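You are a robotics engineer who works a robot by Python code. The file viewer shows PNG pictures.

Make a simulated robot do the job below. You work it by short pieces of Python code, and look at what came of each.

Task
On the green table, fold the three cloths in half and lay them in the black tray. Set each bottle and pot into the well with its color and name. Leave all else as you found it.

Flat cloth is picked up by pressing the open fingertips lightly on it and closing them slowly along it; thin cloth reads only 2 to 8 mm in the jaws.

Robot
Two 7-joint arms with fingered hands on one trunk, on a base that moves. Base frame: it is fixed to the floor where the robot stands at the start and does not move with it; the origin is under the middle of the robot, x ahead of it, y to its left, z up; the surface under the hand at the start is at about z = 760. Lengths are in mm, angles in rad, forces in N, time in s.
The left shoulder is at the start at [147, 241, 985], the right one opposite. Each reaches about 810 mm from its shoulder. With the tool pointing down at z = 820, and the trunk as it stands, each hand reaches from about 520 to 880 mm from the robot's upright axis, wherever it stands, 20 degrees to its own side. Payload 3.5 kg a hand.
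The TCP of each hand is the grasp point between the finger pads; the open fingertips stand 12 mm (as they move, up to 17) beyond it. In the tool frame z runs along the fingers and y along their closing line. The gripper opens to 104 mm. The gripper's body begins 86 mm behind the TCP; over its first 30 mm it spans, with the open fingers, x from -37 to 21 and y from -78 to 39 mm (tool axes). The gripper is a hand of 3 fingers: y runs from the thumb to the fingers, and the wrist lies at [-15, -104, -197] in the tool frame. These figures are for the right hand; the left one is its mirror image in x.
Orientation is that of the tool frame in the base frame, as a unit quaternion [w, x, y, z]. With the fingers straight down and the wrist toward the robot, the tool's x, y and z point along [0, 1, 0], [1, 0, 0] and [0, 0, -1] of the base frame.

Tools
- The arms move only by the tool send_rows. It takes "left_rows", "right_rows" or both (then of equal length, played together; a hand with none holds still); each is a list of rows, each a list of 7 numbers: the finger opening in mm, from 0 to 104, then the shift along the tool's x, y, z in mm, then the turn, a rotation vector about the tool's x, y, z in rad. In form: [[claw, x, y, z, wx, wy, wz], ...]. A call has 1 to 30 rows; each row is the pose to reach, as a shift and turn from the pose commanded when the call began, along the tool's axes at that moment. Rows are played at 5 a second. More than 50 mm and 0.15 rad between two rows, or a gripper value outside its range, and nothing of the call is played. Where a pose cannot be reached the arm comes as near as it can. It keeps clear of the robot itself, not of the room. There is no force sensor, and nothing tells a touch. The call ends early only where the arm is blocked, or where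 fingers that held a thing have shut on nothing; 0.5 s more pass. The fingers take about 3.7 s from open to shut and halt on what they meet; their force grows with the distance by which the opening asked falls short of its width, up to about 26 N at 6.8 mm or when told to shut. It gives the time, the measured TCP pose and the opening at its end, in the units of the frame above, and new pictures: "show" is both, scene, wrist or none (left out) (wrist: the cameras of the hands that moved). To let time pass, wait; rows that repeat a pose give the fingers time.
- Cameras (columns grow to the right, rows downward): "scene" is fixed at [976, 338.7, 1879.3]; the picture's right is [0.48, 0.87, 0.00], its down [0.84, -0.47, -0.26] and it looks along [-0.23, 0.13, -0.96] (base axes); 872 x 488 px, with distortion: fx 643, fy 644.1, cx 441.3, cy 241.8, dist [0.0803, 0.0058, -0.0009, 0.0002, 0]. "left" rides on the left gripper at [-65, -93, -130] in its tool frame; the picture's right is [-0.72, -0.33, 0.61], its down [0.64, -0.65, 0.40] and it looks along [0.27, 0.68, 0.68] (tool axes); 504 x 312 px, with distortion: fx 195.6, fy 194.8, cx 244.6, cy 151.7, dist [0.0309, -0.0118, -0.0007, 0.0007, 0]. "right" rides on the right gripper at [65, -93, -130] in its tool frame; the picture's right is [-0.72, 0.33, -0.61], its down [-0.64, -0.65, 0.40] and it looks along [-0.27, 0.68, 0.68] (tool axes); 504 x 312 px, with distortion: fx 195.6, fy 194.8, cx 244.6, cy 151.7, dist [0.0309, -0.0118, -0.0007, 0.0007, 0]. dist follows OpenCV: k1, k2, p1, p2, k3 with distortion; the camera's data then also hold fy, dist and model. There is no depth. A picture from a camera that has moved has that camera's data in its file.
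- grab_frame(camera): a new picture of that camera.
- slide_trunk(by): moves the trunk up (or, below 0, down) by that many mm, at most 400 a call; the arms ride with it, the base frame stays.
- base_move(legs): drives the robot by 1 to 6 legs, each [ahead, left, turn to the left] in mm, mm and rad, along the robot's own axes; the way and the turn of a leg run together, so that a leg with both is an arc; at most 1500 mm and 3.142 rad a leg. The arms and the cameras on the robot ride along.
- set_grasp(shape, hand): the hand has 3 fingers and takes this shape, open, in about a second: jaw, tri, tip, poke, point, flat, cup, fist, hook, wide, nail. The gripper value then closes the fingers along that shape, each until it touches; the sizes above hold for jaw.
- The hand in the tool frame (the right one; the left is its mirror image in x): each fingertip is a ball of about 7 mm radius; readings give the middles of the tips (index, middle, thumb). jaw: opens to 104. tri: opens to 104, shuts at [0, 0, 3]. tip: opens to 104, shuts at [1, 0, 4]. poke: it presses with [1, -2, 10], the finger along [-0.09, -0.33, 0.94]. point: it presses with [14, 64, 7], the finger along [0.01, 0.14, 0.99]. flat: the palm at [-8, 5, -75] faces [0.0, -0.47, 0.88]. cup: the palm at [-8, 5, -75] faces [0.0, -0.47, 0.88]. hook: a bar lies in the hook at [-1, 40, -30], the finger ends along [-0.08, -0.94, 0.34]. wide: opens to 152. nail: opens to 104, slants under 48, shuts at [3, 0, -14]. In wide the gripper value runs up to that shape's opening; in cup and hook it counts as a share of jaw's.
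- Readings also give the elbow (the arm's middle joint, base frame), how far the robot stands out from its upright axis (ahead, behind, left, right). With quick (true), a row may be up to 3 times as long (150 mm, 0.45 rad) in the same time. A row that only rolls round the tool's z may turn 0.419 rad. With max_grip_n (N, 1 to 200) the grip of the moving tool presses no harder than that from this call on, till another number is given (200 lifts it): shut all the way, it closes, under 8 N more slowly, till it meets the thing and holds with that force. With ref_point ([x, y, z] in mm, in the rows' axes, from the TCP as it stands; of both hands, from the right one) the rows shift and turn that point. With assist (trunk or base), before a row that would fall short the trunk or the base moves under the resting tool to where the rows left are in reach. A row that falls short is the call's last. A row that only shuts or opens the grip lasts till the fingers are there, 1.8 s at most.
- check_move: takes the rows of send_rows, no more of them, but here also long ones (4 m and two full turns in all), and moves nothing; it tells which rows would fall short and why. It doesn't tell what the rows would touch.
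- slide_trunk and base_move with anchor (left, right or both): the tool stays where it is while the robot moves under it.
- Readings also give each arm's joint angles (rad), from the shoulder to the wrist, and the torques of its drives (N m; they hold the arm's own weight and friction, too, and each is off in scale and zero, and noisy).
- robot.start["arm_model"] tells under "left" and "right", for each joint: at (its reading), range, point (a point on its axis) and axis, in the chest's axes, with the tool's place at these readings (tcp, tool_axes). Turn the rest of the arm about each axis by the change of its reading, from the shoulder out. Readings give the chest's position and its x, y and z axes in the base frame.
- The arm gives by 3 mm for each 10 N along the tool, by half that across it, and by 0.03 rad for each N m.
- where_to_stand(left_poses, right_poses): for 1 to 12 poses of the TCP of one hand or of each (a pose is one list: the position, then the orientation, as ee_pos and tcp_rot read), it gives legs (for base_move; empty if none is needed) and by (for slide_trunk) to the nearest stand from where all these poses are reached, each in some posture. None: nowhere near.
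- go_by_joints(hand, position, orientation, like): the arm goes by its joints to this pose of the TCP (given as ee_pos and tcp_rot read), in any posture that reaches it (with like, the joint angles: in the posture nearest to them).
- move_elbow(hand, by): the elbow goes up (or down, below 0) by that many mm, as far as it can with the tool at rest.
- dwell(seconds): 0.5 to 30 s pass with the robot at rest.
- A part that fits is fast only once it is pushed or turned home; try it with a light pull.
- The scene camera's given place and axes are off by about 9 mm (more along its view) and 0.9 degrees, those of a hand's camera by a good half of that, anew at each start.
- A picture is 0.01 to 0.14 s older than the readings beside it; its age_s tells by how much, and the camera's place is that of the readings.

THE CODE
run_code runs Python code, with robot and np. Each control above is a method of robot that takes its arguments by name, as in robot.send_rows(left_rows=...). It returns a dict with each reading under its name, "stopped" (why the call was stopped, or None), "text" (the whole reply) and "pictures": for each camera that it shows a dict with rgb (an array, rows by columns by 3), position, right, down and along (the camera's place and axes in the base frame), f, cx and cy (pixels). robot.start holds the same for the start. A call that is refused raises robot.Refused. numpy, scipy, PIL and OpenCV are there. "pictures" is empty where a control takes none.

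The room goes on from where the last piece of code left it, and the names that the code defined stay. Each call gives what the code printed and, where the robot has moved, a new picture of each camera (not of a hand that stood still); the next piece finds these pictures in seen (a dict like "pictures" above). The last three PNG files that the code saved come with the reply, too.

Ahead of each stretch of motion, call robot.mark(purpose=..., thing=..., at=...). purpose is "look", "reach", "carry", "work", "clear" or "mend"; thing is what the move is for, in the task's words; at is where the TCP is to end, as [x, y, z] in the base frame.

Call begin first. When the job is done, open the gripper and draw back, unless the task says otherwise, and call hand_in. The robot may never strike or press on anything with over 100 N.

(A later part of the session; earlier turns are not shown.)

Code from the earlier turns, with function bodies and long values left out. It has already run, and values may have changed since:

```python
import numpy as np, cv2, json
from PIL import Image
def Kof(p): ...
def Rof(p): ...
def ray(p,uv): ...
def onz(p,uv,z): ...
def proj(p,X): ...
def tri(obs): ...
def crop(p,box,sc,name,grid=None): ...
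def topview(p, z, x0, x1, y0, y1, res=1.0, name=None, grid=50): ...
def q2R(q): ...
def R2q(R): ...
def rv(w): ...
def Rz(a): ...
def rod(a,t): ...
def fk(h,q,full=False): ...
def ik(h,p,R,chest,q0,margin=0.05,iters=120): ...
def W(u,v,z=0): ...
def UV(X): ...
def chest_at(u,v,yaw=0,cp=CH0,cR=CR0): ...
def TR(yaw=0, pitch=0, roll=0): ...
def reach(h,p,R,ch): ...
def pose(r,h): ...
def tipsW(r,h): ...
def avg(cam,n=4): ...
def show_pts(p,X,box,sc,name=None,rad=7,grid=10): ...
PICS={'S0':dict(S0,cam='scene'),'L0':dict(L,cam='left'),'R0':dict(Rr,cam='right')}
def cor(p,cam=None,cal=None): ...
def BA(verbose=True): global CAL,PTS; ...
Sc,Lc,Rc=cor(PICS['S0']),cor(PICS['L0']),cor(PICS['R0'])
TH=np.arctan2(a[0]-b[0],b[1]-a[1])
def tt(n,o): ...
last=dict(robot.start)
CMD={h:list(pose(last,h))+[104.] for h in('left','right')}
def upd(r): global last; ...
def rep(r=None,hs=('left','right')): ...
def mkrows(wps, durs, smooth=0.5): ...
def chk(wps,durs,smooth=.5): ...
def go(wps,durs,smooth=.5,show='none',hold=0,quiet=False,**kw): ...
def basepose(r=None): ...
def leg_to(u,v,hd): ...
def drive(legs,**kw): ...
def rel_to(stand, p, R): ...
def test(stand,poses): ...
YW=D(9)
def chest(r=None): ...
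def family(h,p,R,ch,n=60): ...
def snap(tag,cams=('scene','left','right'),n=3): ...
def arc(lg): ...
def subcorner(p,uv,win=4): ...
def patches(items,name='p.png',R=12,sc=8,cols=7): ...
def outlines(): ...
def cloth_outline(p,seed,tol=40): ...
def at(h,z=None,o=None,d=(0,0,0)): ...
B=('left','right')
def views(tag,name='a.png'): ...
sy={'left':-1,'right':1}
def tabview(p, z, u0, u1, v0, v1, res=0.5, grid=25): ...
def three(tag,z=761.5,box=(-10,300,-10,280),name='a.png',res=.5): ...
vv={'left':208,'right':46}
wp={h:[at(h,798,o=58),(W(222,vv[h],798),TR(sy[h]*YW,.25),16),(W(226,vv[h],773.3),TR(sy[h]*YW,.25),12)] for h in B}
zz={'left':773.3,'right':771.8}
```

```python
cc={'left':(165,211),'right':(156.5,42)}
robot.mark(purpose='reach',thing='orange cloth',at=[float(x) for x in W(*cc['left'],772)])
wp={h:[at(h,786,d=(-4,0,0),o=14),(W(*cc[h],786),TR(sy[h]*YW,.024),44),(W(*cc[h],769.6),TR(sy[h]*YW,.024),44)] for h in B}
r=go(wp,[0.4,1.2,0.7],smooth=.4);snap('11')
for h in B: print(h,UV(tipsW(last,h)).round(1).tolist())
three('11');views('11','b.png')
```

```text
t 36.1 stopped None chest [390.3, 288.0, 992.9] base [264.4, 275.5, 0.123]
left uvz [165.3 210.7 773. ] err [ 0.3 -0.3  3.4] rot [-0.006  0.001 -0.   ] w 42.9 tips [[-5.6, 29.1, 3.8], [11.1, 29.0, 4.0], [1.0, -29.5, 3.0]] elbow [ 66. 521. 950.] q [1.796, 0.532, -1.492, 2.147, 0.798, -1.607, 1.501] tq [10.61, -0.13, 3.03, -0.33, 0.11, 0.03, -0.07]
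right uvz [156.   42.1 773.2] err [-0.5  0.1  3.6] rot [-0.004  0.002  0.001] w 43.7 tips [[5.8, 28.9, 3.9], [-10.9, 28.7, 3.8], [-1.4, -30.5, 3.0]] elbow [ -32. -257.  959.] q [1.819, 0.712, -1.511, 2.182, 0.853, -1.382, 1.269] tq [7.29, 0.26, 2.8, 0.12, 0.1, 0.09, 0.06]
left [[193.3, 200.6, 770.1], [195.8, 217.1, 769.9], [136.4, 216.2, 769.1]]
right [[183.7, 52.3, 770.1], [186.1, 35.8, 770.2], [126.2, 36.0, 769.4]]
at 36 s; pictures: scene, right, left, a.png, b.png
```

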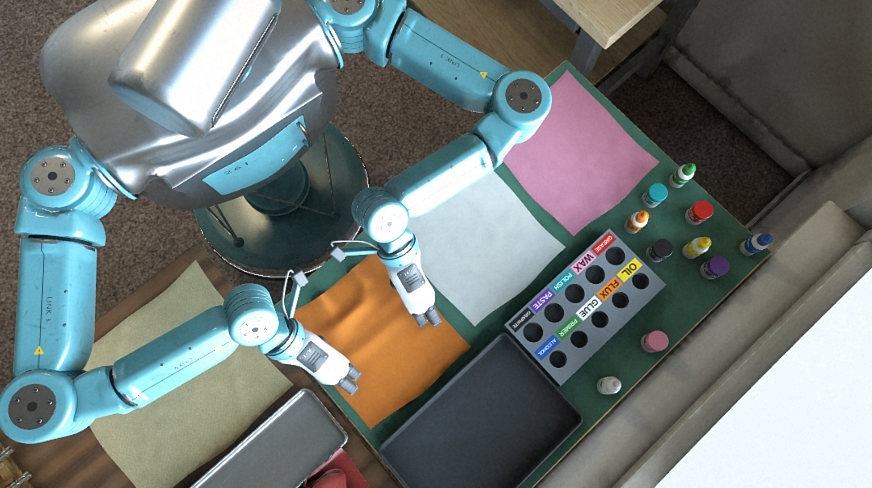

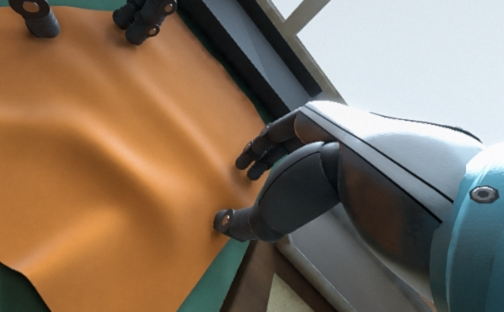

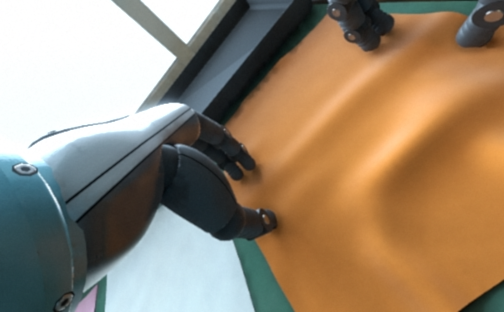

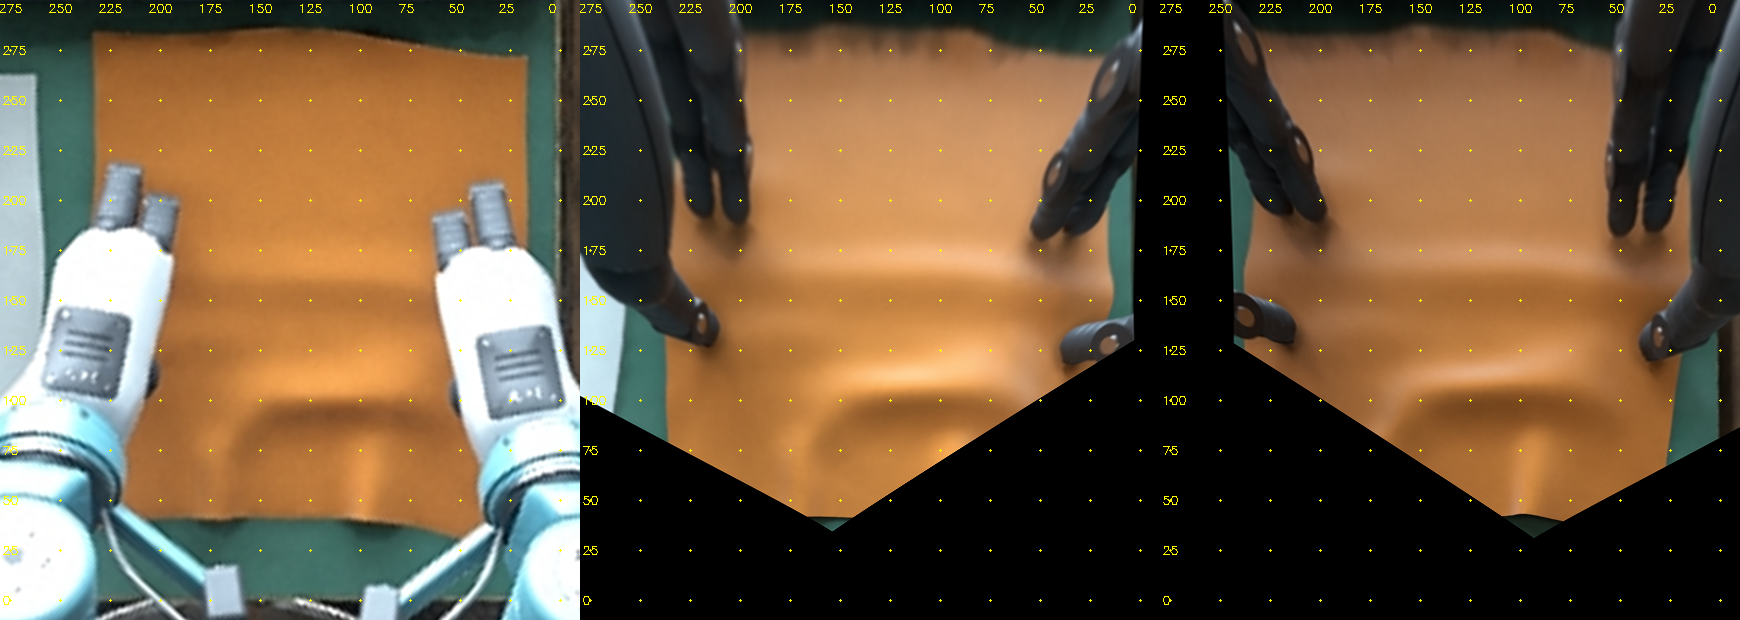

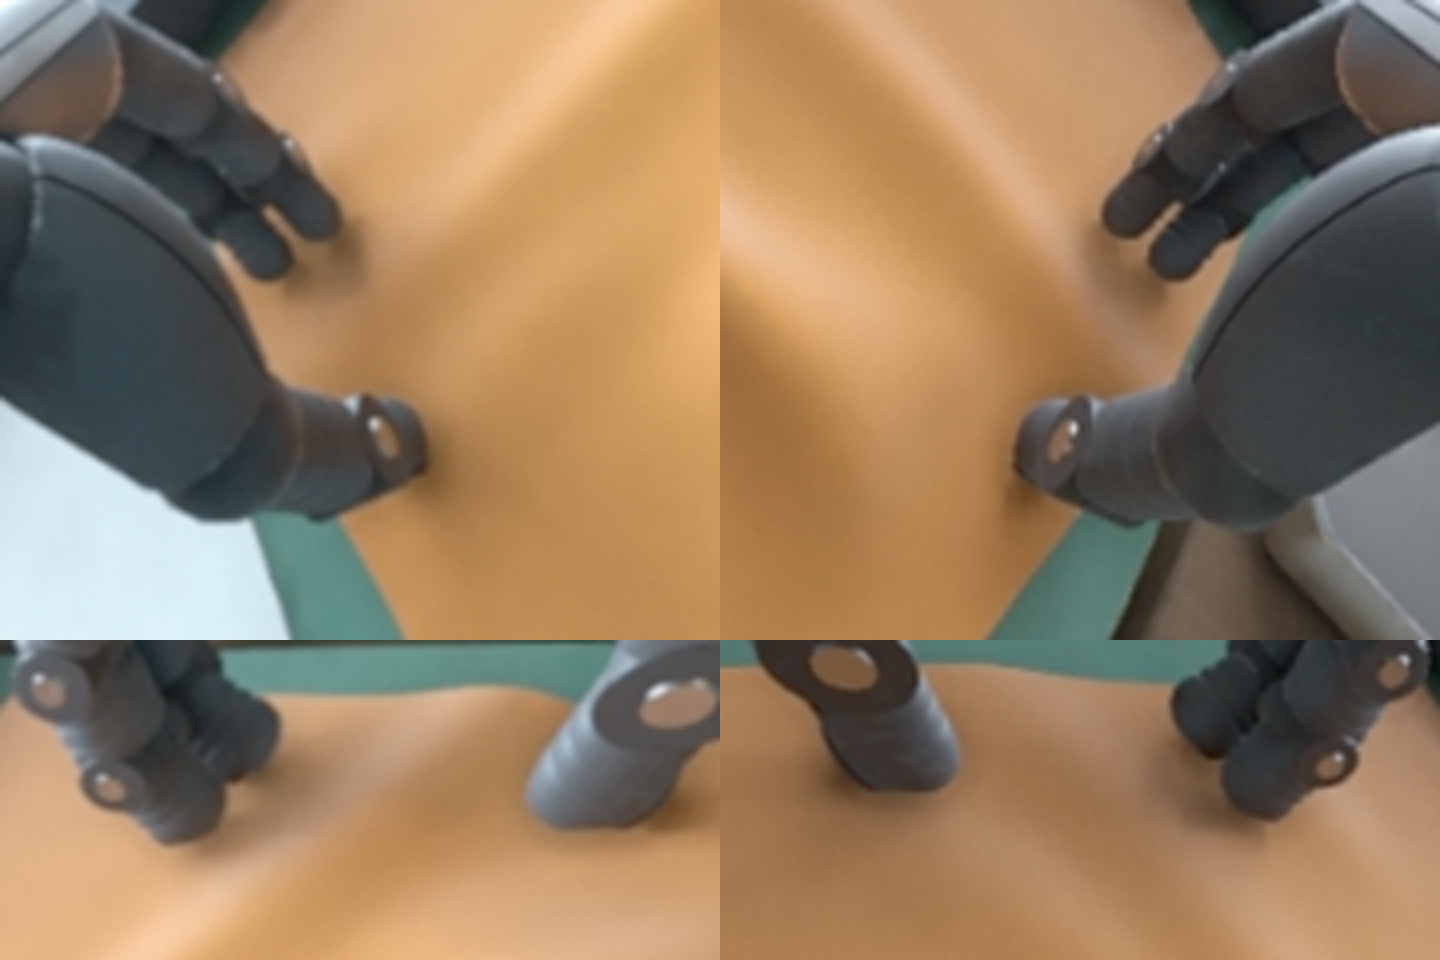

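```python
wp={h:[(at(h,770.3)[0],TR(sy[h]*YW,.006),43),(at(h,770.3,d=(11,0,0))[0],TR(sy[h]*YW,.006),22)] for h in B}
r=go(wp,[0.2,1.2],smooth=.2);snap('12')
for h in B: print(h,UV(tipsW(last,h)).round(1).tolist())
three('12');views('12','b.png')
```

```text
t 38.9 stopped None chest [390.9, 288.1, 992.6] base [264.4, 275.5, 0.123]
left uvz [177.  210.1 772.6] err [ 1.  -0.9  2.3] rot [-0.004  0.001 -0.   ] w 22.1 tips [[-5.9, 20.4, 3.7], [10.7, 18.2, 4.6], [0.6, -19.3, 3.0]] elbow [ 67. 520. 950.] q [1.796, 0.529, -1.48, 2.091, 0.824, -1.581, 1.457] tq [10.98, 0.74, 2.68, -0.07, 0.09, -0.33, -0.03]
right uvz [168.6  42.3 772.5] err [1.1 0.3 2.2] rot [-0.009  0.003  0.001] w 22.9 tips [[5.6, 19.3, 4.2], [-11.2, 18.8, 4.2], [-0.3, -19.2, 2.9]] elbow [ -28. -253.  959.] q [1.82, 0.695, -1.503, 2.122, 0.878, -1.363, 1.23] tq [9.4, 0.05, 3.87, 1.38, 0.26, -0.28, 0.01]
left [[196.2, 201.1, 769.1], [196.7, 217.8, 768.2], [158.0, 213.7, 769.4]]
right [[186.9, 50.9, 768.6], [189.0, 34.2, 768.5], [149.7, 39.1, 769.3]]
at 39 s; pictures: scene, right, left, a.png, b.png
```

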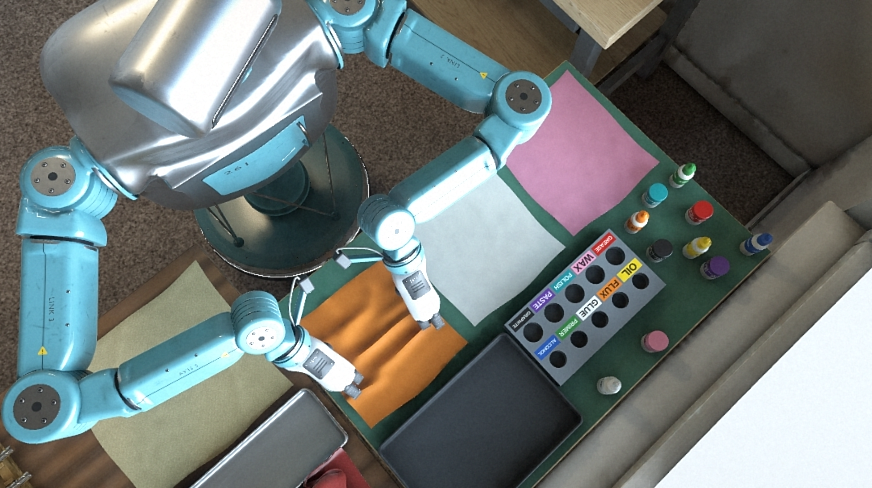

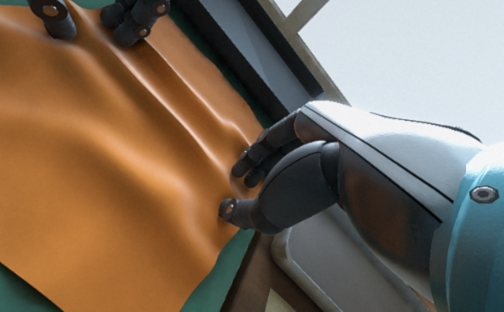

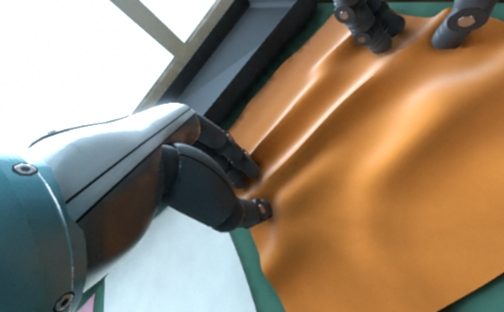

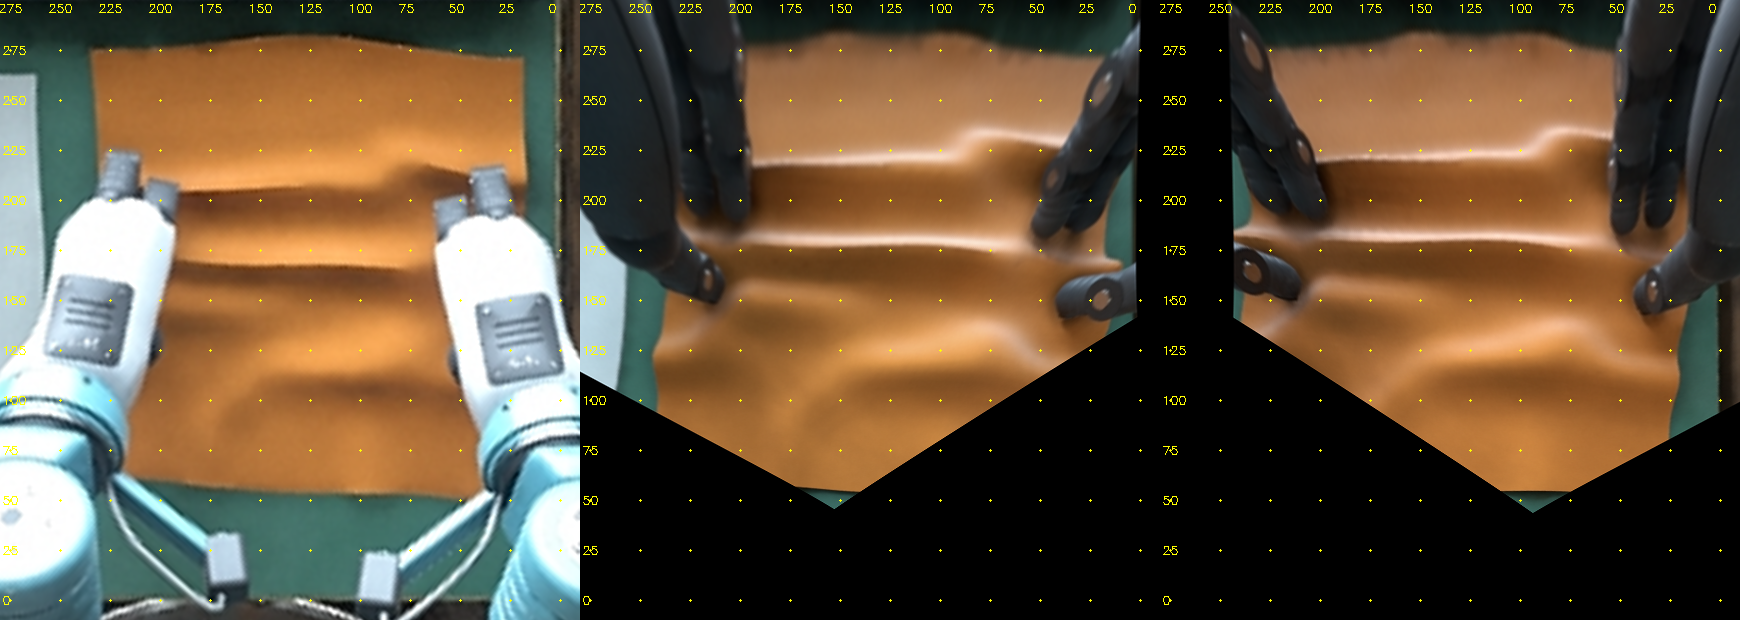

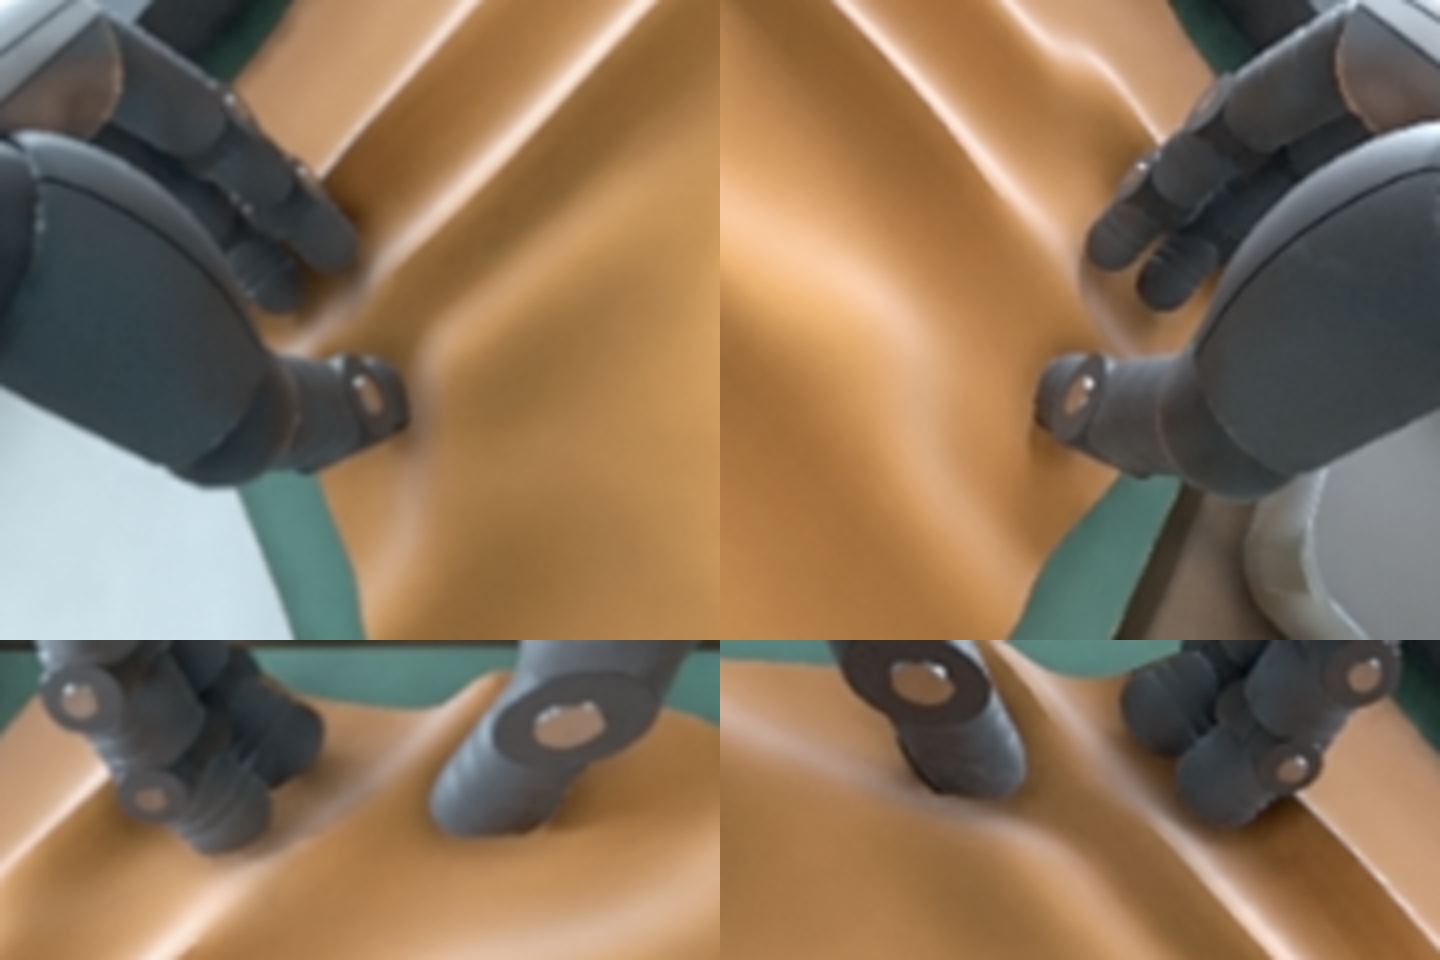

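```python
r=go({h:[at(h,770.5,o=0)] for h in B},[1.0],smooth=.2,hold=3);snap('13')
for h in B: print(h,UV(tipsW(last,h)).round(1).tolist())
three('13');views('13','b.png')
```

```text
t 42.1 stopped None chest [390.9, 288.0, 992.6] base [264.4, 275.5, 0.123]
left uvz [177.1 209.6 772.4] err [ 1.1 -1.4  1.9] rot [-0.007 -0.002  0.001] w 3.4 tips [[-6.2, 7.2, 4.3], [11.3, 4.4, 0.9], [1.0, -4.1, 1.1]] elbow [ 67. 520. 950.] q [1.796, 0.529, -1.48, 2.091, 0.82, -1.58, 1.459] tq [10.75, 1.37, 2.64, -0.1, 0.26, -0.82, -0.2]
right uvz [168.   42.7 772.2] err [0.5 0.7 1.7] rot [-0.005  0.002 -0.001] w 2.6 tips [[6.3, 5.6, 3.0], [-10.5, 8.2, 3.2], [0.7, -7.4, 2.4]] elbow [ -28. -253.  959.] q [1.822, 0.691, -1.504, 2.121, 0.883, -1.367, 1.229] tq [9.77, 0.25, 3.77, 0.16, -0.17, -0.67, -0.11]
left [[183.2, 202.3, 768.2], [183.2, 220.0, 771.5], [173.2, 211.2, 771.2]]
right [[172.6, 49.8, 769.3], [177.8, 33.6, 769.1], [160.6, 42.2, 769.7]]
at 42 s; pictures: scene, right, left, a.png, b.png
```

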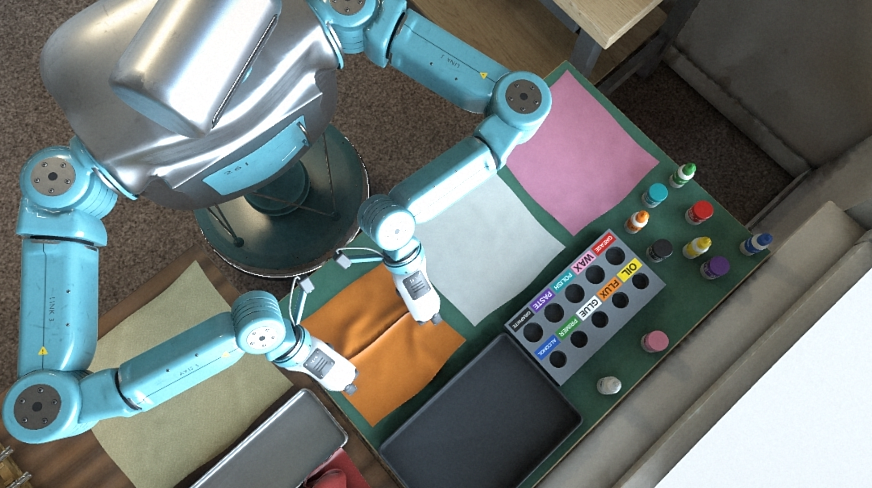

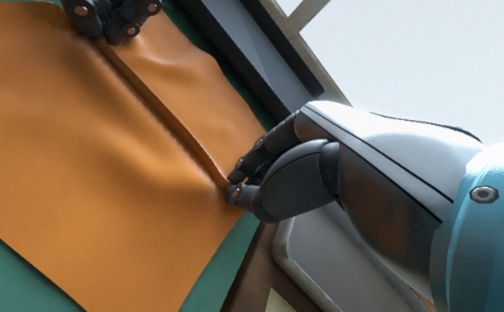

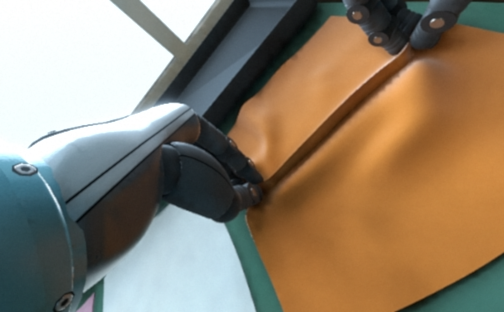

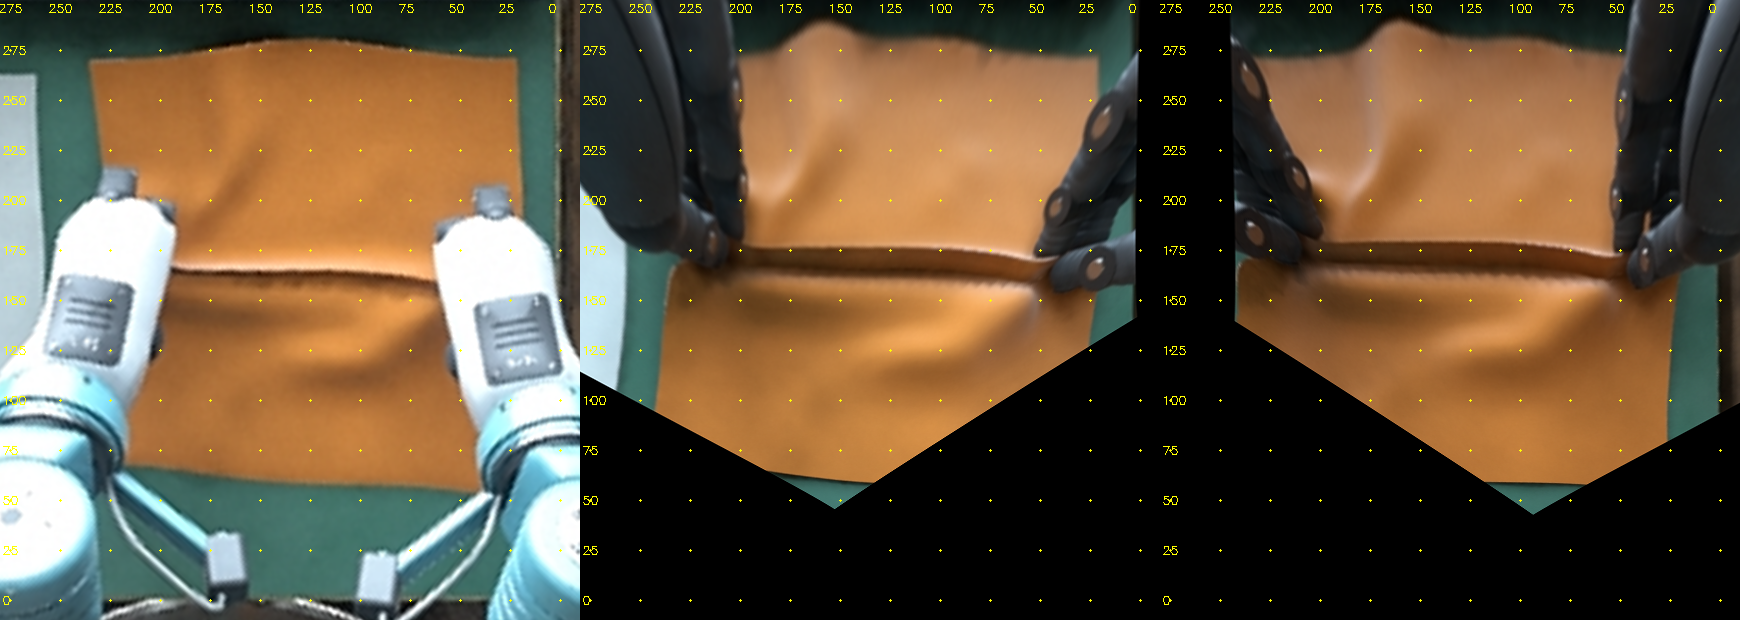

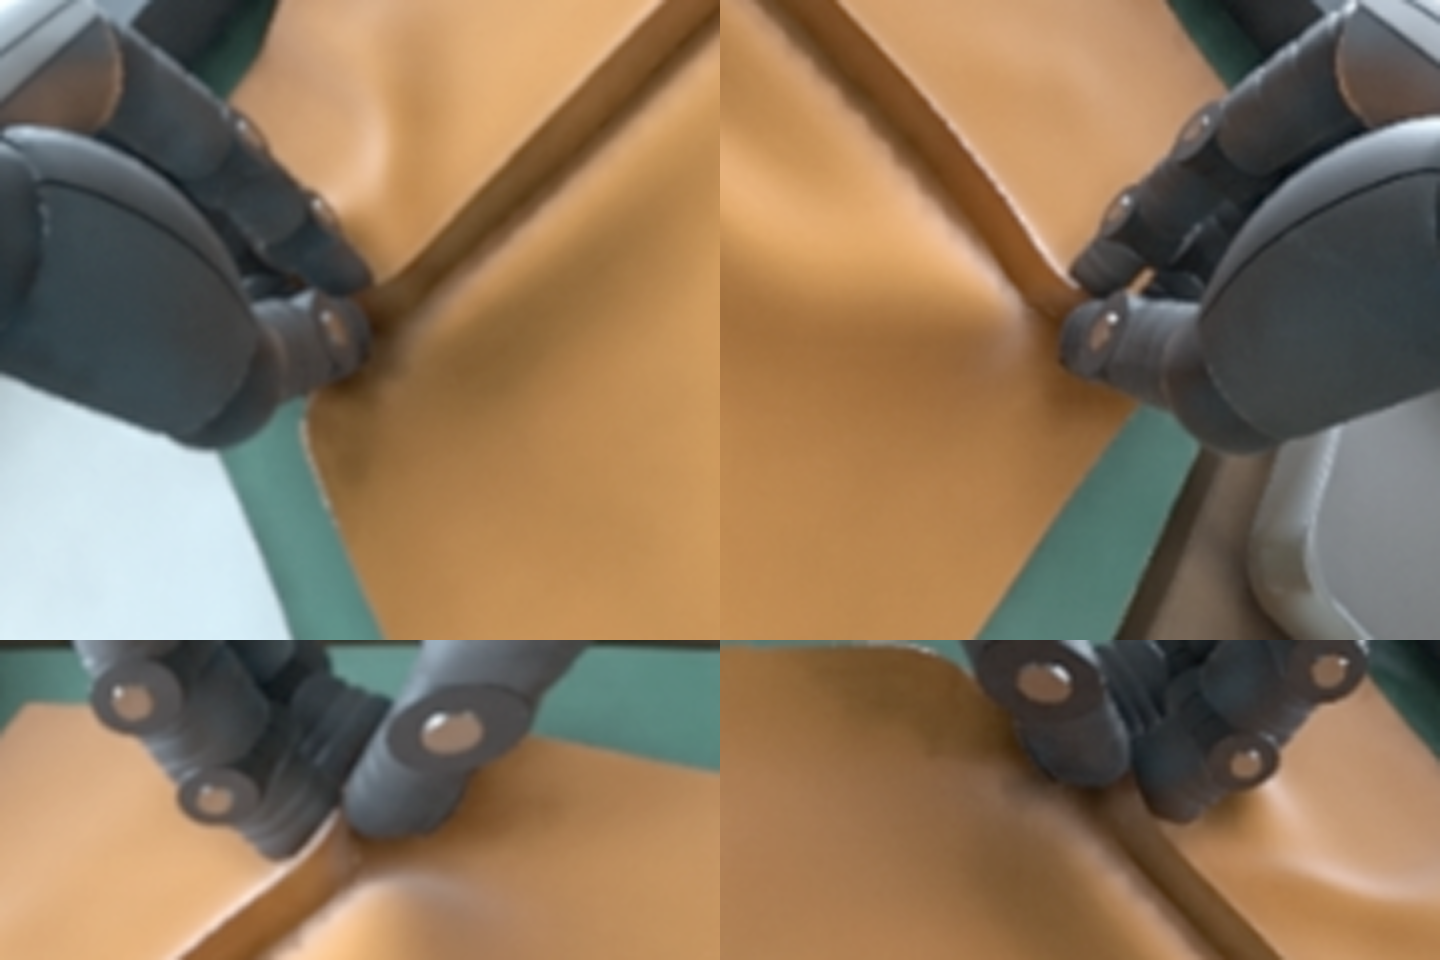

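```python
robot.mark(purpose='work',thing='orange cloth',at=[float(x) for x in W(215,211,900)])
r=go({h:[at(h,790),(at(h,840,d=(5,0,0))[0],TR(sy[h]*YW,.05),0)] for h in B},[0.6,0.8],smooth=.4);snap('14')
```

```text
t 44.5 stopped None chest [391.4, 288.2, 992.6] base [264.4, 275.5, 0.123]
left uvz [182.1 210.6 839. ] err [ 1.1 -0.4 -1. ] rot [-0.004  0.001  0.001] w 3.1 tips [[-6.2, 7.2, 4.3], [10.1, 5.3, 2.1], [1.0, -4.1, 1.1]] elbow [ 69. 520. 985.] q [1.916, 0.524, -1.391, 2.098, 0.941, -1.653, 1.424] tq [14.06, 0.33, 4.97, -0.18, -0.4, -0.1, 0.1]
right uvz [172.2  42.1 838.9] err [-0.3  0.1 -1.1] rot [0.004 0.    0.001] w 1.3 tips [[6.3, 6.8, 3.7], [-11.1, 6.3, 2.8], [0.7, -7.4, 2.4]] elbow [ -26. -254.  993.] q [1.951, 0.693, -1.424, 2.124, 1.021, -1.431, 1.196] tq [10.6, 0.13, 5.48, -0.92, -0.63, 0.18, -0.01]
at 44 s; pictures: scene, right, left
```

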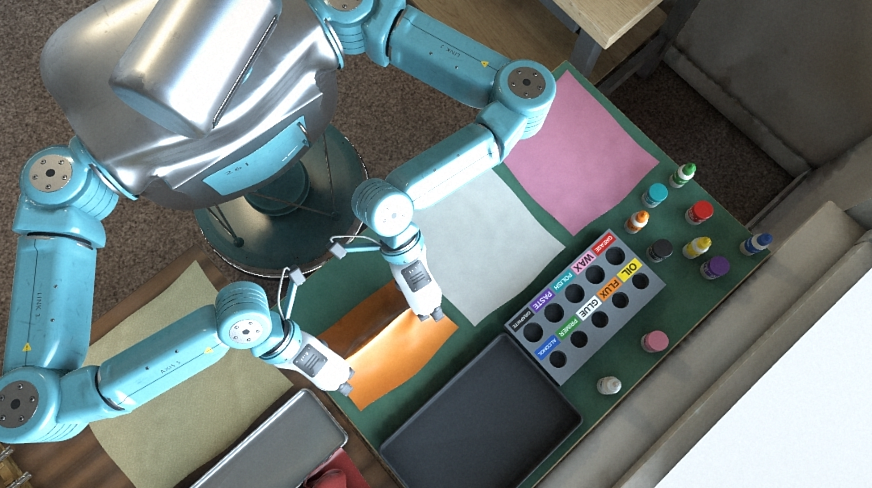

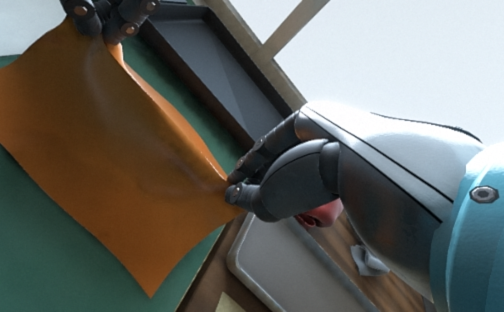

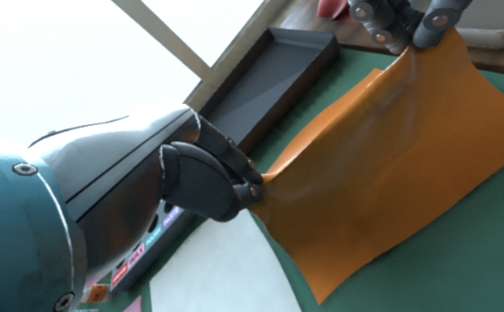

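```python
tv_={'left':236,'right':64}
wp={h:[(W(195,UV(CMD[h][0])[1]-sy[h]*1,925),TR(sy[h]*YW,.1),0),(W(400,tv_[h],928),TR(sy[h]*YW,.3),0),(W(465,tv_[h],898),TR(sy[h]*YW,.42),0)] for h in B}
chk(wp,[0.9,1.6,0.9],.6);
```

```text
every row is in reach
left fingertips at the last pose, as now bent (base frame): [[1095.0, 487.0, 897.0], [1092.0, 504.0, 899.0], [1083.0, 494.0, 895.0]]
right fingertips at the last pose, as now bent (base frame): [[1126.0, 334.0, 896.0], [1132.0, 318.0, 897.0], [1116.0, 324.0, 893.0]]
at 44 s; pictures: scene
```

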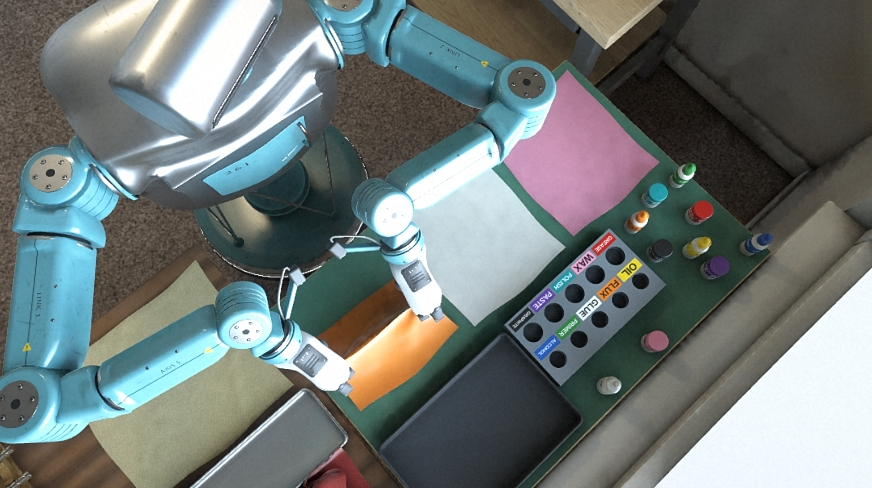

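```python
g_=lambda p:(255*(p['rgb']/255)**.6).astype('u1')
crop(g_(PICS['S0']),(560,160,872,488),3,'a.png',20)
crop(g_(PICS['L2']),(130,0,330,130),6,'b.png',10)
crop(g_(PICS['L14']),(100,0,330,150),6,'c.png',10);
```

```text
at 44 s; pictures: a.png, b.png, c.png
```

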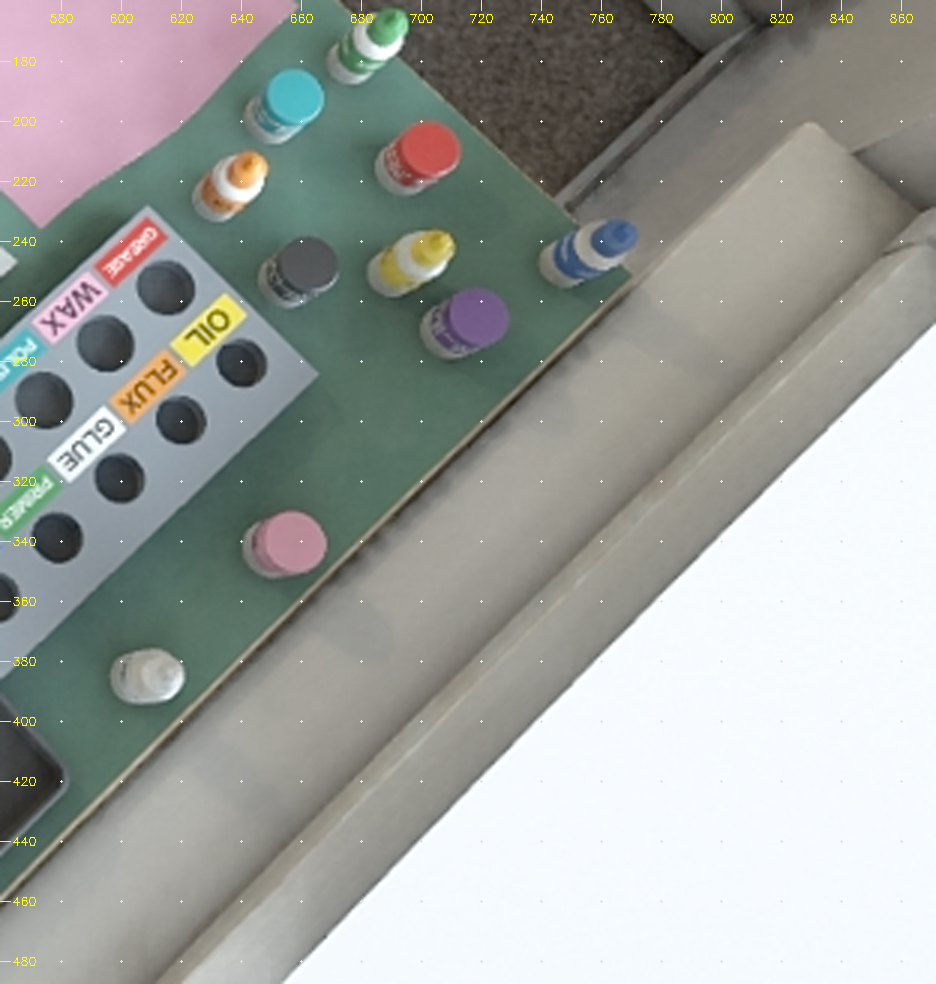

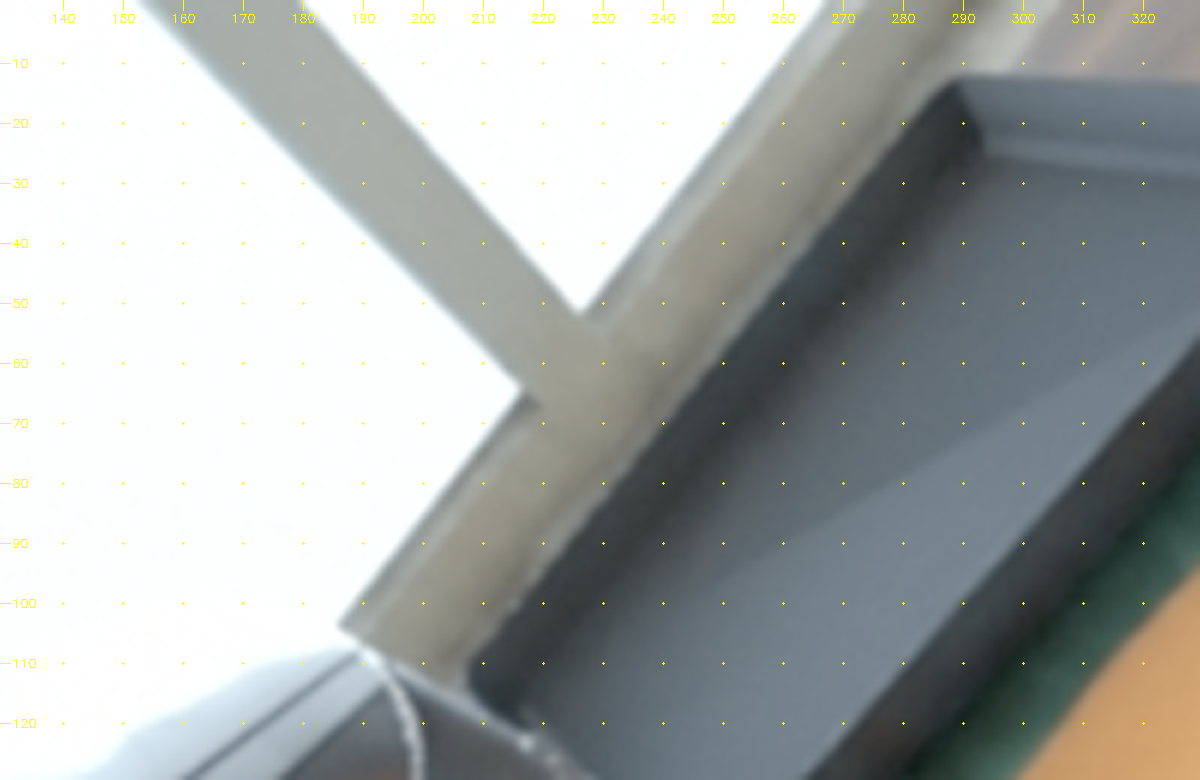

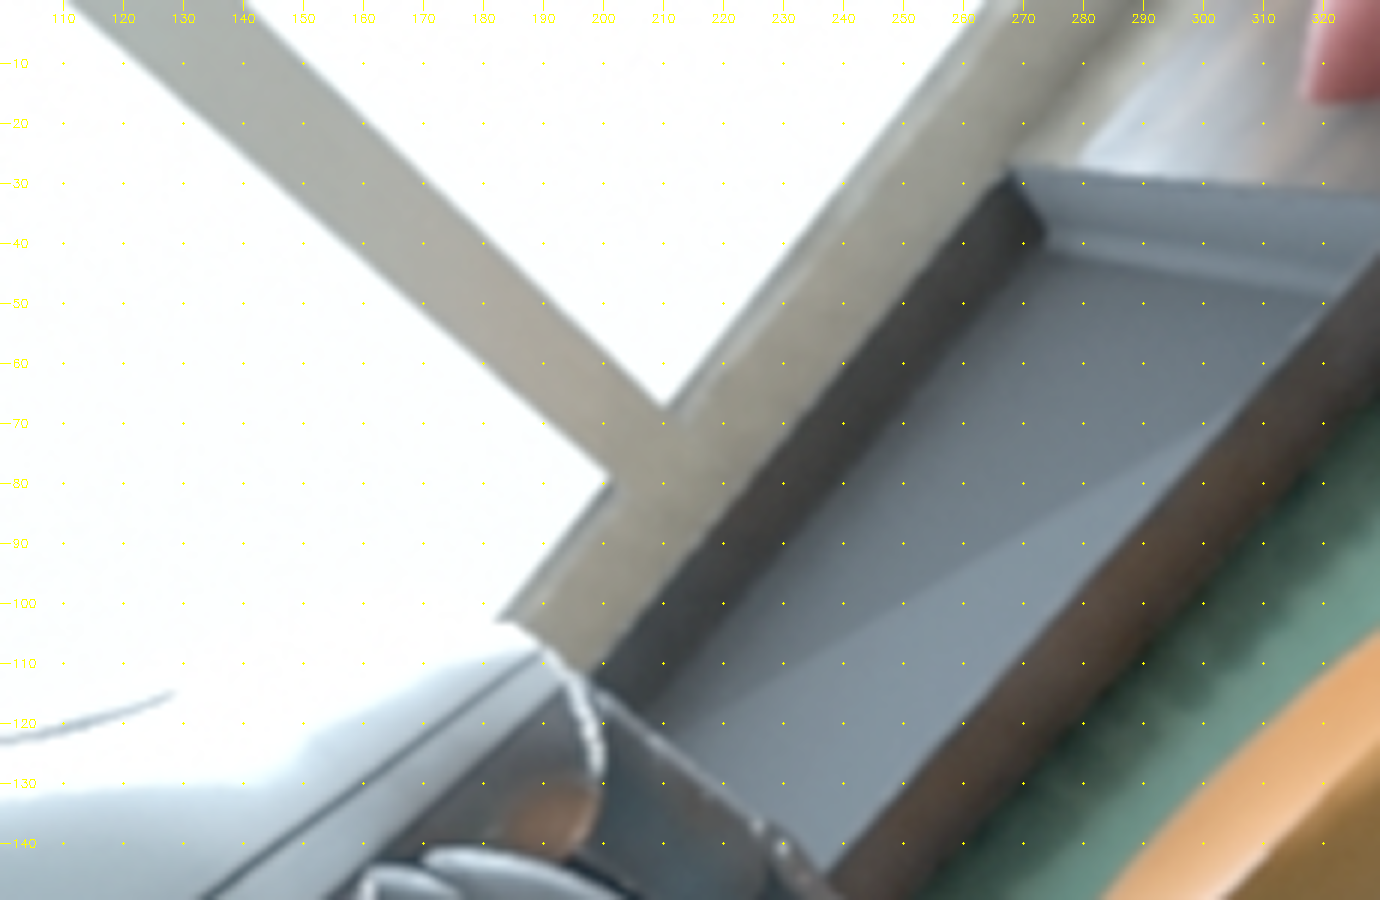

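```python
def uzline(obs):
    A=[];b=[]
    for k,uv in obs:
        p=cor(PICS[k]);o=UV(p['position']);d=ray(p,uv)[0]@Rz(TH);n=np.array([d[2],-d[0]]);A.append(n);b.append(n@o[[0,2]])
    return np.linalg.lstsq(np.array(A),np.array(b),rcond=None)[0].round()
print('glass foot u,z',uzline([('S0',(655,487)),('L14',(210,67.5)),('L2',(226,52))]),'table far edge',UV(onz(cor(PICS['S0']),[(600,421),(760,263)],760)).round())
robot.mark(purpose='carry',thing='orange cloth',at=[float(x) for x in W(350,236,782)])
r=go(wp,[0.9,1.6,0.9],.6);snap('15')
```

```text
glass foot u,z [642. 780.] table far edge [[519. 312. 760.]
 [517. 715. 760.]]
t 48.8 stopped None chest [391.6, 288.2, 992.1] base [264.4, 275.5, 0.123]
left uvz [465.4 235.3 897.8] err [ 0.4 -0.7 -0.2] rot [-0.002  0.005  0.004] w 3.1 tips [[-6.2, 7.2, 4.3], [10.4, 5.2, 1.6], [1.0, -4.1, 1.1]] elbow [ 84. 457. 990.] q [1.934, 0.312, -1.367, 1.044, 0.733, -0.927, 0.845] tq [18.75, 1.49, 4.42, 0.13, -0.34, 0.52, 0.0]
right uvz [464.3  64.3 897.5] err [-0.7  0.3 -0.5] rot [ 0.001  0.003 -0.004] w 1.0 tips [[6.2, 7.2, 4.1], [-11.1, 6.3, 2.8], [0.7, -7.4, 2.4]] elbow [ 41. -93. 995.] q [1.95, 0.108, -1.347, 0.738, 0.935, -0.756, 0.545] tq [16.06, 0.88, 3.71, 0.96, -0.49, 0.67, 0.11]
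at 49 s; pictures: scene, right, left
```

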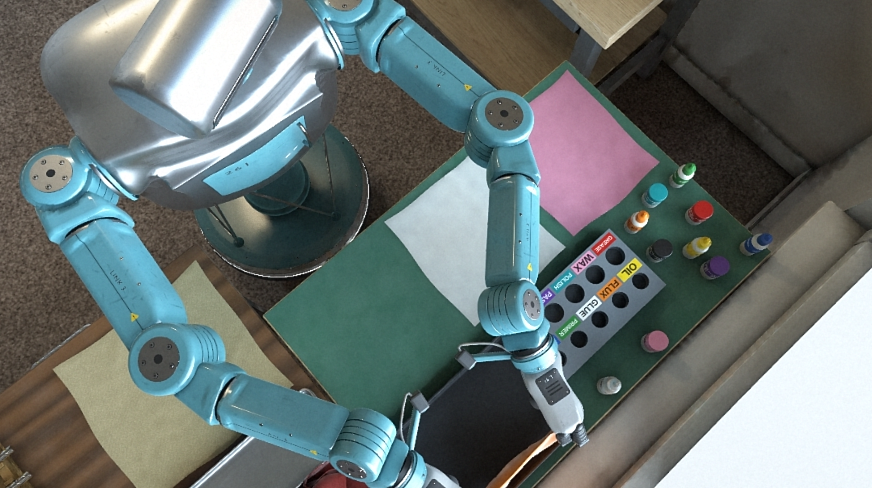

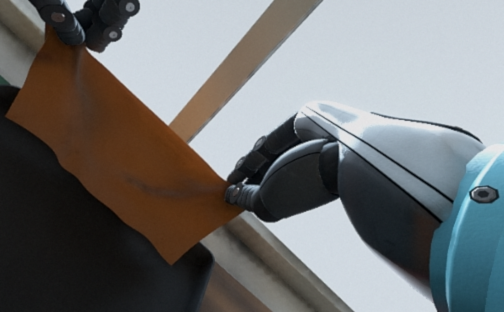

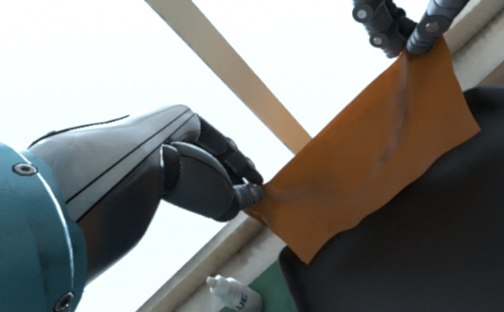

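```python
def tri2(obs,name=''):
    o=[(cor(PICS[k]),subcorner(PICS[k],uv)) for k,uv in obs];X,r=tri(o);print(name,UV(X).round(1),r);return UV(X)
tri2([('L15',(307,264)),('R15',(6,117))],'bl');tri2([('L15',(481,130)),('R15',(170,265))],'br')
Image.fromarray(np.hstack([crop(g_(PICS['L15']),(200,0,504,312),3,None),crop(g_(PICS['R15']),(0,0,304,312),3,None)])).save('b.png')
crop(g_(PICS['S15']),(440,380,620,488),6,'a.png',10)
print('tray floor corner');tt('fr floor',[(cor(PICS['L2']),(294,24)),(cor(PICS['L14']),(274,38.5)),(Lc,(231.5,17))])
```

```text
bl [466.2 263.1 776.6] [array([-0.1, -0.2]), array([-0.2,  0.1])]
br [461.9  45.1 772.1] [array([-0.2, -0.1]), array([-0.1,  0.2])]
tray floor corner
fr floor [474.  16. 770.] [array([ 0. , -0.3]), array([-0.2,  0.6]), array([ 0.1, -0.1])]
at 49 s; pictures: b.png, a.png
```

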